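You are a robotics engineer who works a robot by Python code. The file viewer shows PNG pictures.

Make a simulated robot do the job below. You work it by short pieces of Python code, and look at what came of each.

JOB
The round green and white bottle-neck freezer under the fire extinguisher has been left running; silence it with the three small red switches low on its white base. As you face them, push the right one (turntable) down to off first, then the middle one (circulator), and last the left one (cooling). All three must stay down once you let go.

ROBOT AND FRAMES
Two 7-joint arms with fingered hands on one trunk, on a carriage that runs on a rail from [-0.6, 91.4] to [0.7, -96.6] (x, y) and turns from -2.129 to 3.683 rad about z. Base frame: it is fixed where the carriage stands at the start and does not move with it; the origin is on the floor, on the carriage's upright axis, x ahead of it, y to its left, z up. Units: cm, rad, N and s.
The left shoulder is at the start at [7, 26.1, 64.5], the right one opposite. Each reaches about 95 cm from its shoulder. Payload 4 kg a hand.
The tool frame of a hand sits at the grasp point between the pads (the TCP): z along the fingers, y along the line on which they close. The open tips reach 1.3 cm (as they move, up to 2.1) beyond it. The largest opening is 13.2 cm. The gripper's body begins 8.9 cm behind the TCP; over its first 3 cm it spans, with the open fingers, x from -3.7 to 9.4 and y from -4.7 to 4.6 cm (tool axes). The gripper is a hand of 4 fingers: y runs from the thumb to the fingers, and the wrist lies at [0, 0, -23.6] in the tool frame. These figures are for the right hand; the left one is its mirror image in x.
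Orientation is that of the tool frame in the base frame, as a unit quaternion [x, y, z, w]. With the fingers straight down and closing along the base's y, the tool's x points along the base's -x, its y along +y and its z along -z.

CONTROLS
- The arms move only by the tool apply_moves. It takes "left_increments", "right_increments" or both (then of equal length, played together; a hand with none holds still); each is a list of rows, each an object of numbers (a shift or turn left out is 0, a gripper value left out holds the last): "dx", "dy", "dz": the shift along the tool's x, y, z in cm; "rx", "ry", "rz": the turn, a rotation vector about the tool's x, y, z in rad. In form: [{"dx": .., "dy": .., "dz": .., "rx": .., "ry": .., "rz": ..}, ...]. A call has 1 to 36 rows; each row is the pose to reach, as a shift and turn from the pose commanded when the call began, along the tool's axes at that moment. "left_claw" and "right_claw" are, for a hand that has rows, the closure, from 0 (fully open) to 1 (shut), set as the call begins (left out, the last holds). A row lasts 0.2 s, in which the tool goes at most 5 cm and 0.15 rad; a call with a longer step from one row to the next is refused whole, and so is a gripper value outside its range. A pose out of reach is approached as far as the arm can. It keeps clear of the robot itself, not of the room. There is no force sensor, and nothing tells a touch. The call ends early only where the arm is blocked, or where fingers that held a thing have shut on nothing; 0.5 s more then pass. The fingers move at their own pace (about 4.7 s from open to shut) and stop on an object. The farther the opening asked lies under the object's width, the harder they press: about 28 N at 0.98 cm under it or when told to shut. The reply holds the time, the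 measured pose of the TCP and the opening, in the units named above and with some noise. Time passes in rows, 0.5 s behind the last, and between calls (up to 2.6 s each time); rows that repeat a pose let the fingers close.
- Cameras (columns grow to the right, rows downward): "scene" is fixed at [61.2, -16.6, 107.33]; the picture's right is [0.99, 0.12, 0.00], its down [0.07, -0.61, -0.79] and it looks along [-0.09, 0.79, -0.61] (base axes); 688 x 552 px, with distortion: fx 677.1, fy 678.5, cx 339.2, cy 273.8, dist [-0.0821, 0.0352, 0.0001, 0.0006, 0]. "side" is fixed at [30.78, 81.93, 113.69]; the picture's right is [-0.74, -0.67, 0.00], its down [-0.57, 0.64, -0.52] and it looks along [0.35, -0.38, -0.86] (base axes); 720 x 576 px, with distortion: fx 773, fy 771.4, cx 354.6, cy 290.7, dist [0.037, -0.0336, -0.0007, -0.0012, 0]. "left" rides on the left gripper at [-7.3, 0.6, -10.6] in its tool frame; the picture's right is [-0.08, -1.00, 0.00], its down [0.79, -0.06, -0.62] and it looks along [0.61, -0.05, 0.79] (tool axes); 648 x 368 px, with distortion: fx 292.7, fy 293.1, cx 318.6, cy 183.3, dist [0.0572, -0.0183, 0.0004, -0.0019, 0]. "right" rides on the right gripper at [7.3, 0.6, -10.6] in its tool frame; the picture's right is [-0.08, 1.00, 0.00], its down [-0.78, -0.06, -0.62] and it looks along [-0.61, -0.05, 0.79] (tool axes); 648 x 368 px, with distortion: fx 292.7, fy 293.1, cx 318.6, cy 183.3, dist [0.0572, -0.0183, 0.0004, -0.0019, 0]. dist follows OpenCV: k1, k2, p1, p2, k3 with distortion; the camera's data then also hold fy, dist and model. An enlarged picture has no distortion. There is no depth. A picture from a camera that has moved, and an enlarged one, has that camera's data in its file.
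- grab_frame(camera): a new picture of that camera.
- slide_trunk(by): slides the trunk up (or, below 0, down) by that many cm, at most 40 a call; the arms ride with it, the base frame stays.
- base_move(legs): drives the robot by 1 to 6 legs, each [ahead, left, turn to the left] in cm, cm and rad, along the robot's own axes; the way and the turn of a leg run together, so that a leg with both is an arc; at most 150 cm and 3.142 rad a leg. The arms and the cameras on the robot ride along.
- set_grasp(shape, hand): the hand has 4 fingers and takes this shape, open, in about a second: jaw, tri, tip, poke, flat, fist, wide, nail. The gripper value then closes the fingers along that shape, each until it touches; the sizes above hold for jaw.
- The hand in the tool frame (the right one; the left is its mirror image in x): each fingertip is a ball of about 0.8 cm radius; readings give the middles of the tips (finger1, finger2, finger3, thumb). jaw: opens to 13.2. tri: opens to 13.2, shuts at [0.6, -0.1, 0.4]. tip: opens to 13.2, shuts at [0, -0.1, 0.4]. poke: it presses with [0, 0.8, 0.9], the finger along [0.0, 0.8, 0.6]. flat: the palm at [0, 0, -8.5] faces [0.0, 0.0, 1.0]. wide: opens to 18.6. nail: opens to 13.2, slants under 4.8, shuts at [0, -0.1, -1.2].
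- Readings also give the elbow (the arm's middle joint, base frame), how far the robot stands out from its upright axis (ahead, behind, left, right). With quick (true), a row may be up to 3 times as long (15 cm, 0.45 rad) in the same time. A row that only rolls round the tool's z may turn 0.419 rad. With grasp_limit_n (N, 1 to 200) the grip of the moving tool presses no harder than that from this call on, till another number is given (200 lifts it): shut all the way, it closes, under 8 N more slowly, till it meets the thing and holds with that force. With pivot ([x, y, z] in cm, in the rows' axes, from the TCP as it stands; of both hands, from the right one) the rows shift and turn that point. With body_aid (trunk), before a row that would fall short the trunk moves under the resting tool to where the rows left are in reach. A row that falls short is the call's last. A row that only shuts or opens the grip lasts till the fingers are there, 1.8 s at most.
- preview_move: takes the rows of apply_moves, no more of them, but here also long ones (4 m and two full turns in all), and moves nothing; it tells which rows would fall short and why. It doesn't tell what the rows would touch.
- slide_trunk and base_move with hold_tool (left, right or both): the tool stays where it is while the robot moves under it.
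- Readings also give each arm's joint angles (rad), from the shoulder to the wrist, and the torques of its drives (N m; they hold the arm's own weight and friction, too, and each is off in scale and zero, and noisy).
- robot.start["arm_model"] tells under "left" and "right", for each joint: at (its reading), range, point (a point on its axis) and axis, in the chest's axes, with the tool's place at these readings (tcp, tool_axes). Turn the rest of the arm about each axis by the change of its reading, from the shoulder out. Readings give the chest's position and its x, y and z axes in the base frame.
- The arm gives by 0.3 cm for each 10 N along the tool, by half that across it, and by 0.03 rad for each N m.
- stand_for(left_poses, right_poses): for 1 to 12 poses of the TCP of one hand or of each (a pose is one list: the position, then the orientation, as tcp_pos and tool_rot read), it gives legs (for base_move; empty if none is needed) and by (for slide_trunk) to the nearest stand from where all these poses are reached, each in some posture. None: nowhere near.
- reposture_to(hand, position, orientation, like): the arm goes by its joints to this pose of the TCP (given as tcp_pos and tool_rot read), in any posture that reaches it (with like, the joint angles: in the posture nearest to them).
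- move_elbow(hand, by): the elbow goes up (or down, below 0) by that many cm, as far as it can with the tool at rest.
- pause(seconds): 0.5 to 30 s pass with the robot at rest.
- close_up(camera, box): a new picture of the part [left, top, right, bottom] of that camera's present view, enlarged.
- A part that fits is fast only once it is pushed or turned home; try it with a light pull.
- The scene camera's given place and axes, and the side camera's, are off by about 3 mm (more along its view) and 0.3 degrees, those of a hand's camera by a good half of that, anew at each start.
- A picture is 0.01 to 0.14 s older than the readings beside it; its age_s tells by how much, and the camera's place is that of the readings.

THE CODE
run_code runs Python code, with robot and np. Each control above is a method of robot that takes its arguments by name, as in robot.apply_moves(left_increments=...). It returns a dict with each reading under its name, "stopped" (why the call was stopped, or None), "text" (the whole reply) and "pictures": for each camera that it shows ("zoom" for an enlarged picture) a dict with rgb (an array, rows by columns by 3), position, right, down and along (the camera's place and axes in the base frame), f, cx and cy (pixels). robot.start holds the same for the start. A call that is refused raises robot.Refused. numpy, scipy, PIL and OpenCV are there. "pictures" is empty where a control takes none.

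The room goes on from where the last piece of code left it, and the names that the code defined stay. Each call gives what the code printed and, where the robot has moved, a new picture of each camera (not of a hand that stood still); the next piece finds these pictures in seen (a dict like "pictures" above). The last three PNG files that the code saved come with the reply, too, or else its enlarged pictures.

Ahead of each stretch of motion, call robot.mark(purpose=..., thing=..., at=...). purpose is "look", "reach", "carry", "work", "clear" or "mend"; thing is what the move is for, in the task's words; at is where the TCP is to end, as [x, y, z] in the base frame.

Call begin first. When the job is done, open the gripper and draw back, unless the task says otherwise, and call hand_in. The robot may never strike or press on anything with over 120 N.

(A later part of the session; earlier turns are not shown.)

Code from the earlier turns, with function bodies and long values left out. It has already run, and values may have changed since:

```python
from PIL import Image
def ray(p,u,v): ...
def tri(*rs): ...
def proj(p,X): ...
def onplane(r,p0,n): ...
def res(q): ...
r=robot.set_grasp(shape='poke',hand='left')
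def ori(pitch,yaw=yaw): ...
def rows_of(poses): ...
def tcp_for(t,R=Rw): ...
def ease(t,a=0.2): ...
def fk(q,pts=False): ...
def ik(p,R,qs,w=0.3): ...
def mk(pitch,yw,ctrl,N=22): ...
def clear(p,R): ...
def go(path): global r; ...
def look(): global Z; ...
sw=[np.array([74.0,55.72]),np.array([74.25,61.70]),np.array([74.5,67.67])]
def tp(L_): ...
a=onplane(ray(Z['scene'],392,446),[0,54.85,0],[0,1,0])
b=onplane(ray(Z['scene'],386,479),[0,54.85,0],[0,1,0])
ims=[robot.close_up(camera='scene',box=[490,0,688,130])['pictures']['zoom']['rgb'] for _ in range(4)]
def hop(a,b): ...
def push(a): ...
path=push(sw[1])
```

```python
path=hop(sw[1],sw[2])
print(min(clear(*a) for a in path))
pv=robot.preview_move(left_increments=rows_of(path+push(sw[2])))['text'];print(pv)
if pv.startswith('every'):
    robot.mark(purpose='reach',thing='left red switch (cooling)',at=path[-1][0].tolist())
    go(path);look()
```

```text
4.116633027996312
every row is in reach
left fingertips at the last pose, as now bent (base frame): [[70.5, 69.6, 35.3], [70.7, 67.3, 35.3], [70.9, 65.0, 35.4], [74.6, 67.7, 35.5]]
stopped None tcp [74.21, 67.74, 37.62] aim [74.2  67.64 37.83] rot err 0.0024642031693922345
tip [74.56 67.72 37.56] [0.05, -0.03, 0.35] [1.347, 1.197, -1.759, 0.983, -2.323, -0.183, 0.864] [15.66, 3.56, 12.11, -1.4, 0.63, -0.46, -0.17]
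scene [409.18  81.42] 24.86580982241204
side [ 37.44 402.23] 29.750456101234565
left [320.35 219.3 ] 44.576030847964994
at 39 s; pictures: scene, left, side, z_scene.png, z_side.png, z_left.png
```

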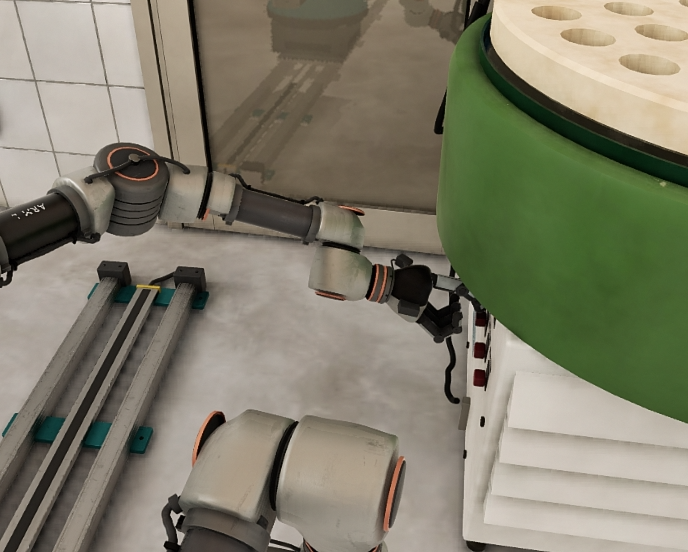

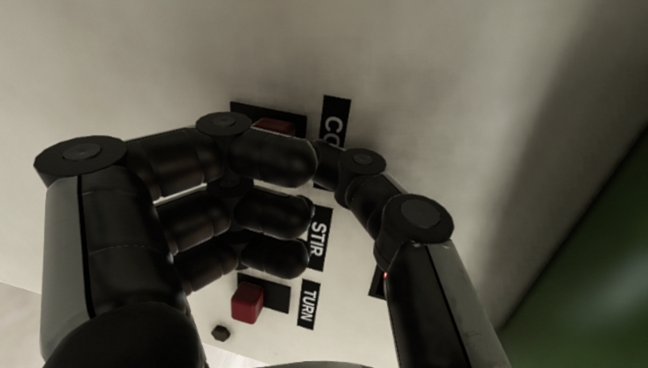

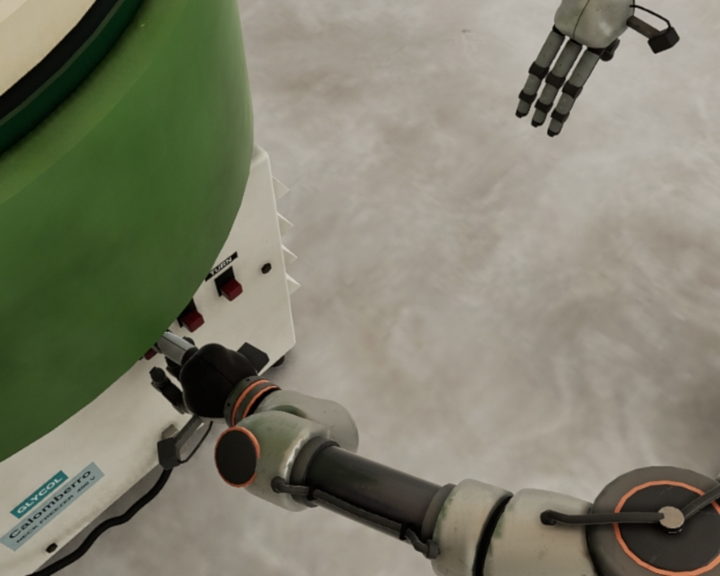

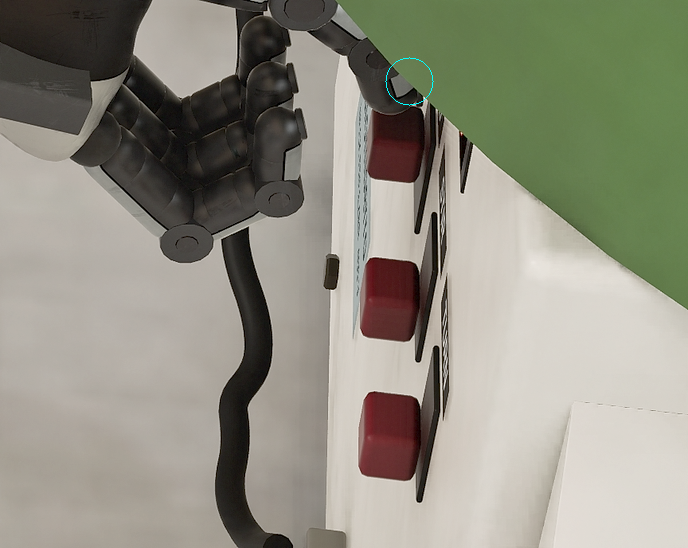

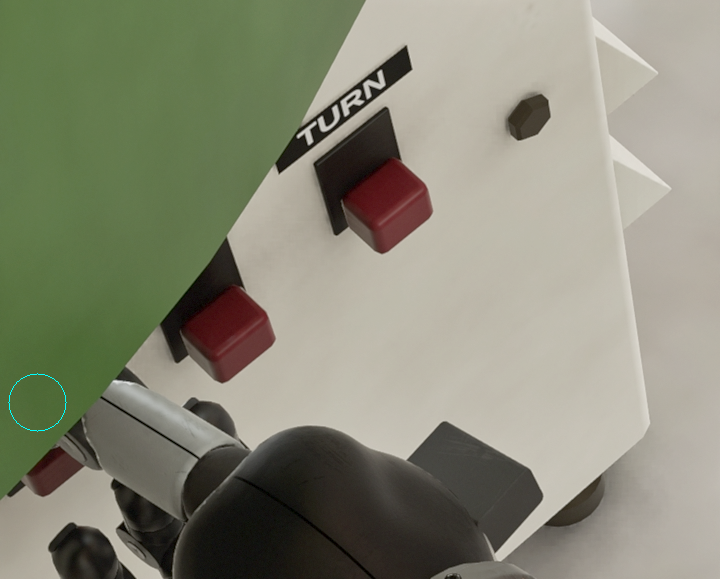

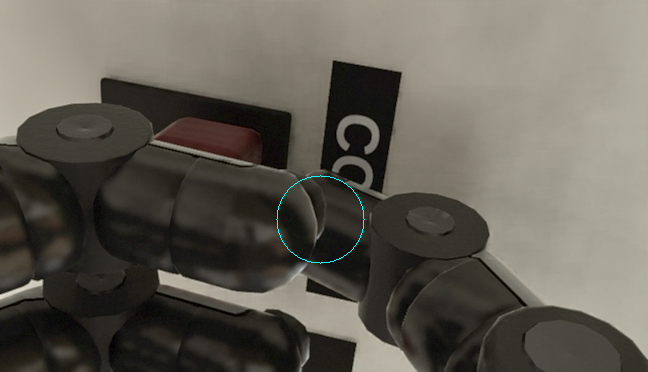

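```python
path=push(sw[2])
robot.mark(purpose='work',thing='left red switch (cooling)',at=path[-1][0].tolist())
go(path);look()
```

```text
stopped None tcp [74.18, 67.62, 35.65] aim [74.2  67.64 35.68] rot err 0.004819062148145953
tip [74.53 67.6  35.59] [0.05, -0.03, 0.35] [1.269, 1.169, -1.712, 0.93, -2.285, -0.22, 0.819] [15.1, 4.38, 10.82, -2.09, 0.6, -0.46, -0.17]
scene [400.55 129.95] 24.61230602433055
side [ 58.   433.37] 29.165037015836205
left [322.7  235.67] 44.400848237257435
at 40 s; pictures: scene, left, side, z_scene.png, z_side.png, z_left.png
```

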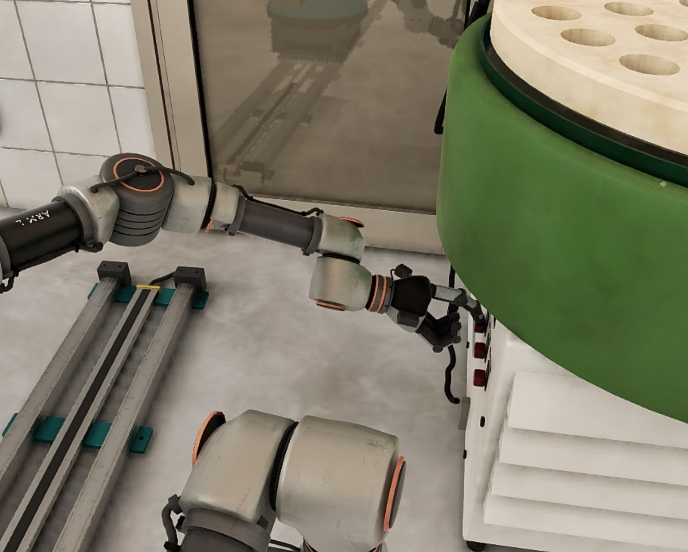

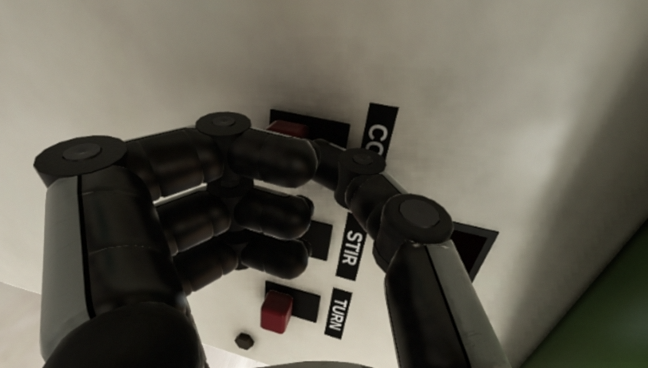

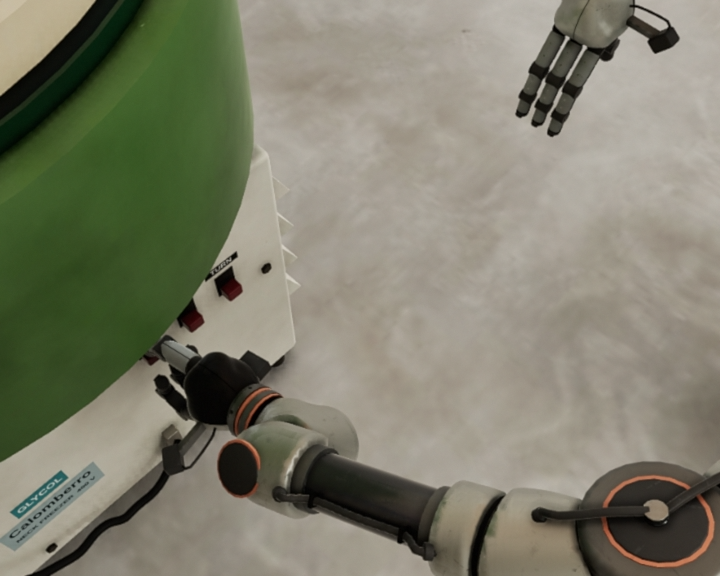

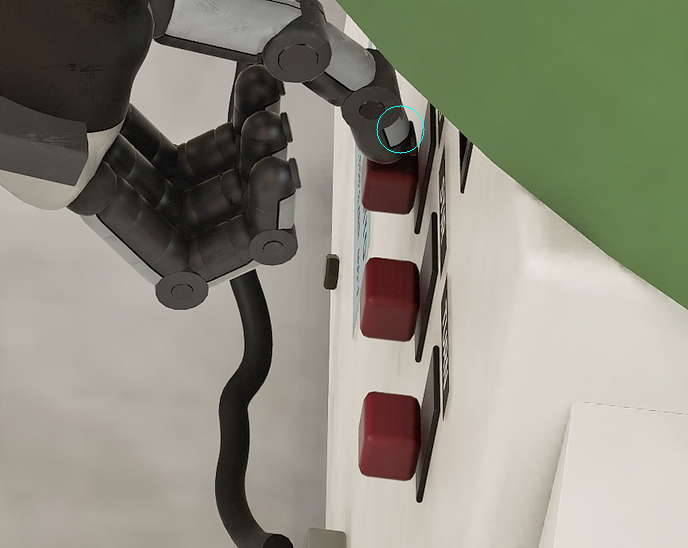

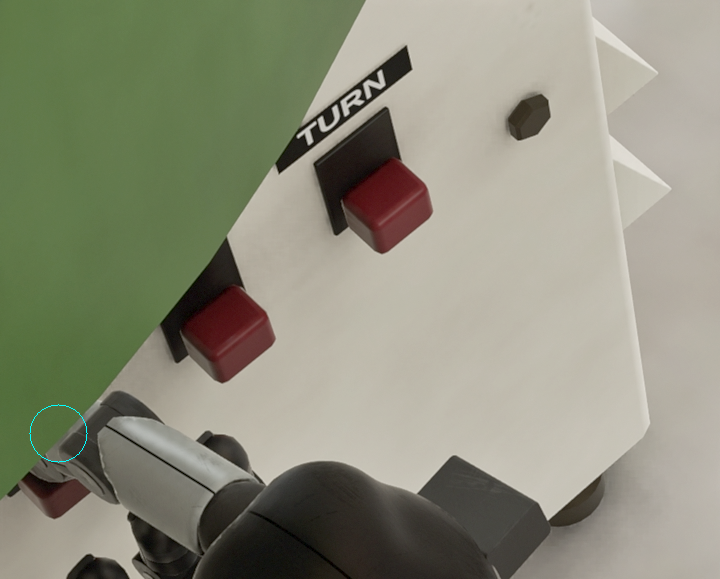

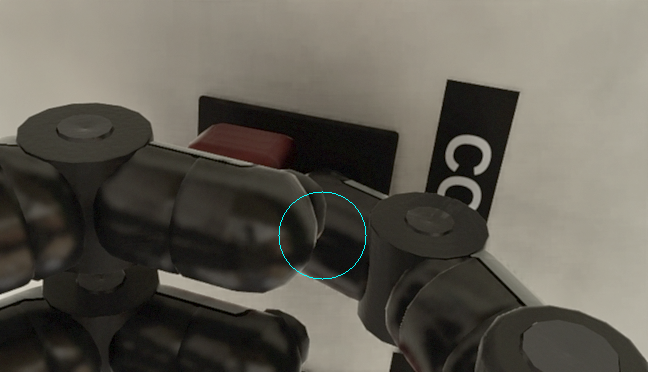

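```python
x,y=sw[2]
path=tp([[x-.15,y,36.2],[x-1,y,36.9],[x-3,y-.2,37.4],[x-6,y-.5,37.8],[x-9.5,y-.9,38.1],[x-12.7,y-1.2,38.4],[x-15,y-1.4,38.6],[x-16,y-1.5,38.7]])
pv=robot.preview_move(left_increments=rows_of(path))['text'];print(pv)
if pv.startswith('every'):
    robot.mark(purpose='clear',thing='red switches',at=path[-1][0].tolist())
    go(path)
    if r['stopped'] is None:
        r=robot.set_grasp(shape='jaw',hand='left');print(r['left_grip_width'],r['stopped'])
for k,b in [('scene',[420,290,520,400]),('side',[120,240,270,380]),('left',[200,0,440,150])]:
    Image.fromarray(robot.close_up(camera=k,box=b)['pictures']['zoom']['rgb']).save('e_'+k+'.png')
```

```text
every row is in reach
left fingertips at the last pose, as now bent (base frame): [[54.5, 68.1, 38.4], [54.7, 65.8, 38.4], [55.0, 63.5, 38.4], [58.6, 66.2, 38.5]]
stopped None tcp [58.01, 66.13, 38.69] aim [58.2  66.14 38.78] rot err 0.0031105832218700966
tip [58.36 66.11 38.63] [0.05, -0.03, 0.35] [0.88, 1.62, -1.478, 1.503, -1.641, -0.337, 0.133] [8.13, 10.51, 13.08, -1.05, 0.67, -0.69, -0.13]
13.19 None
at 43 s; pictures: scene, left, side, e_scene.png, e_side.png, e_left.png
```

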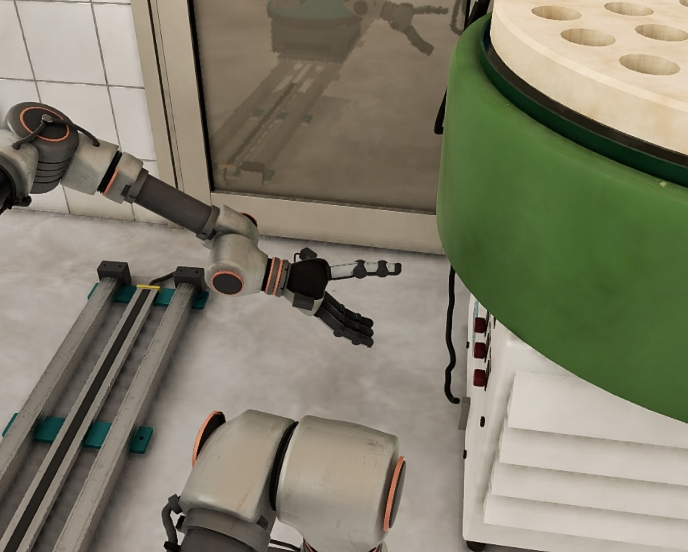

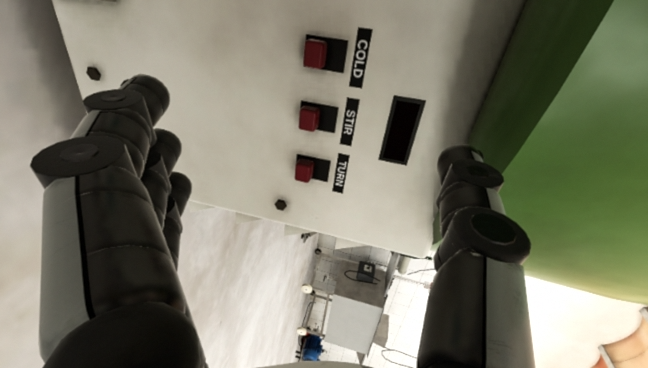

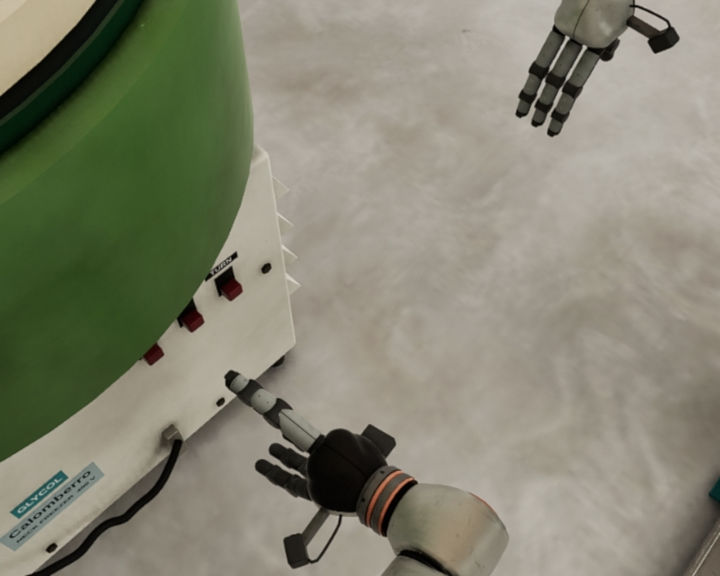

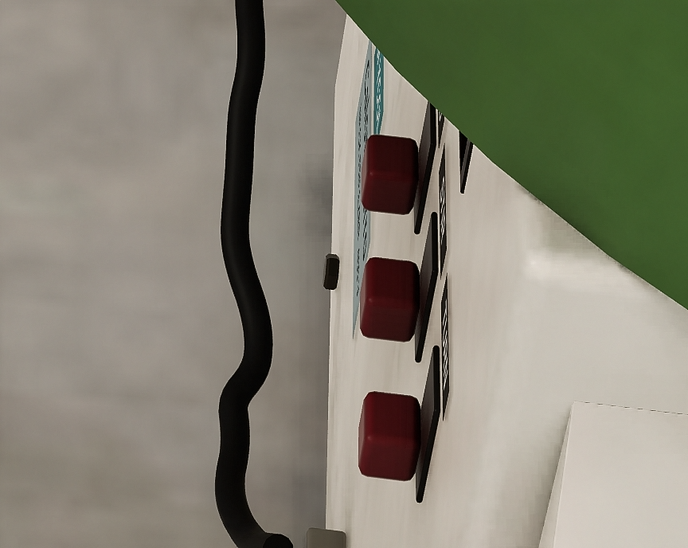

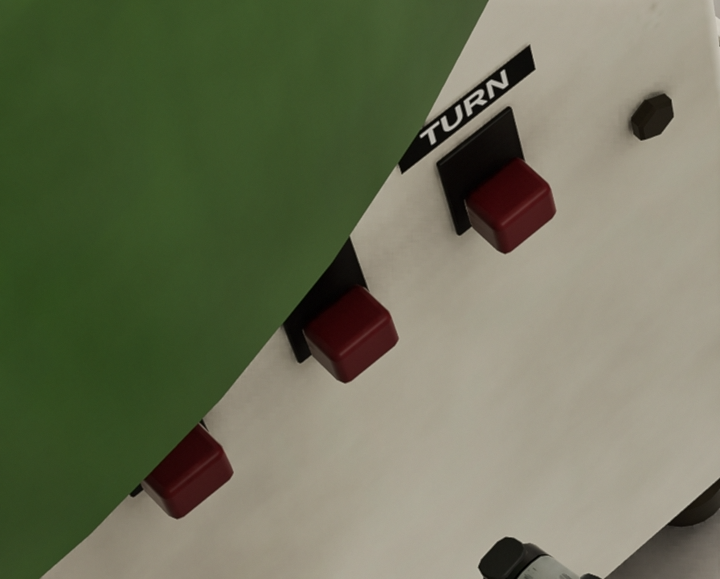

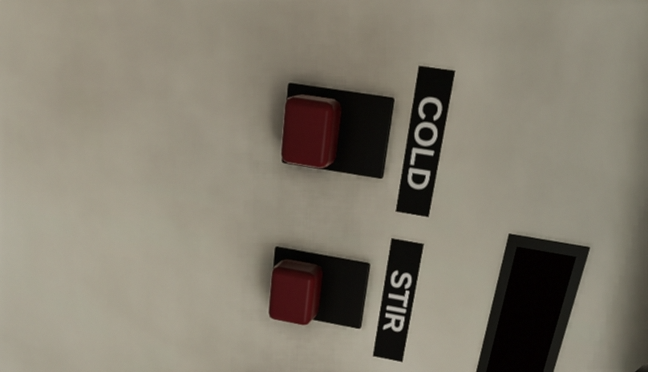

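Request:
hand_in()

```text
Handed in.
```

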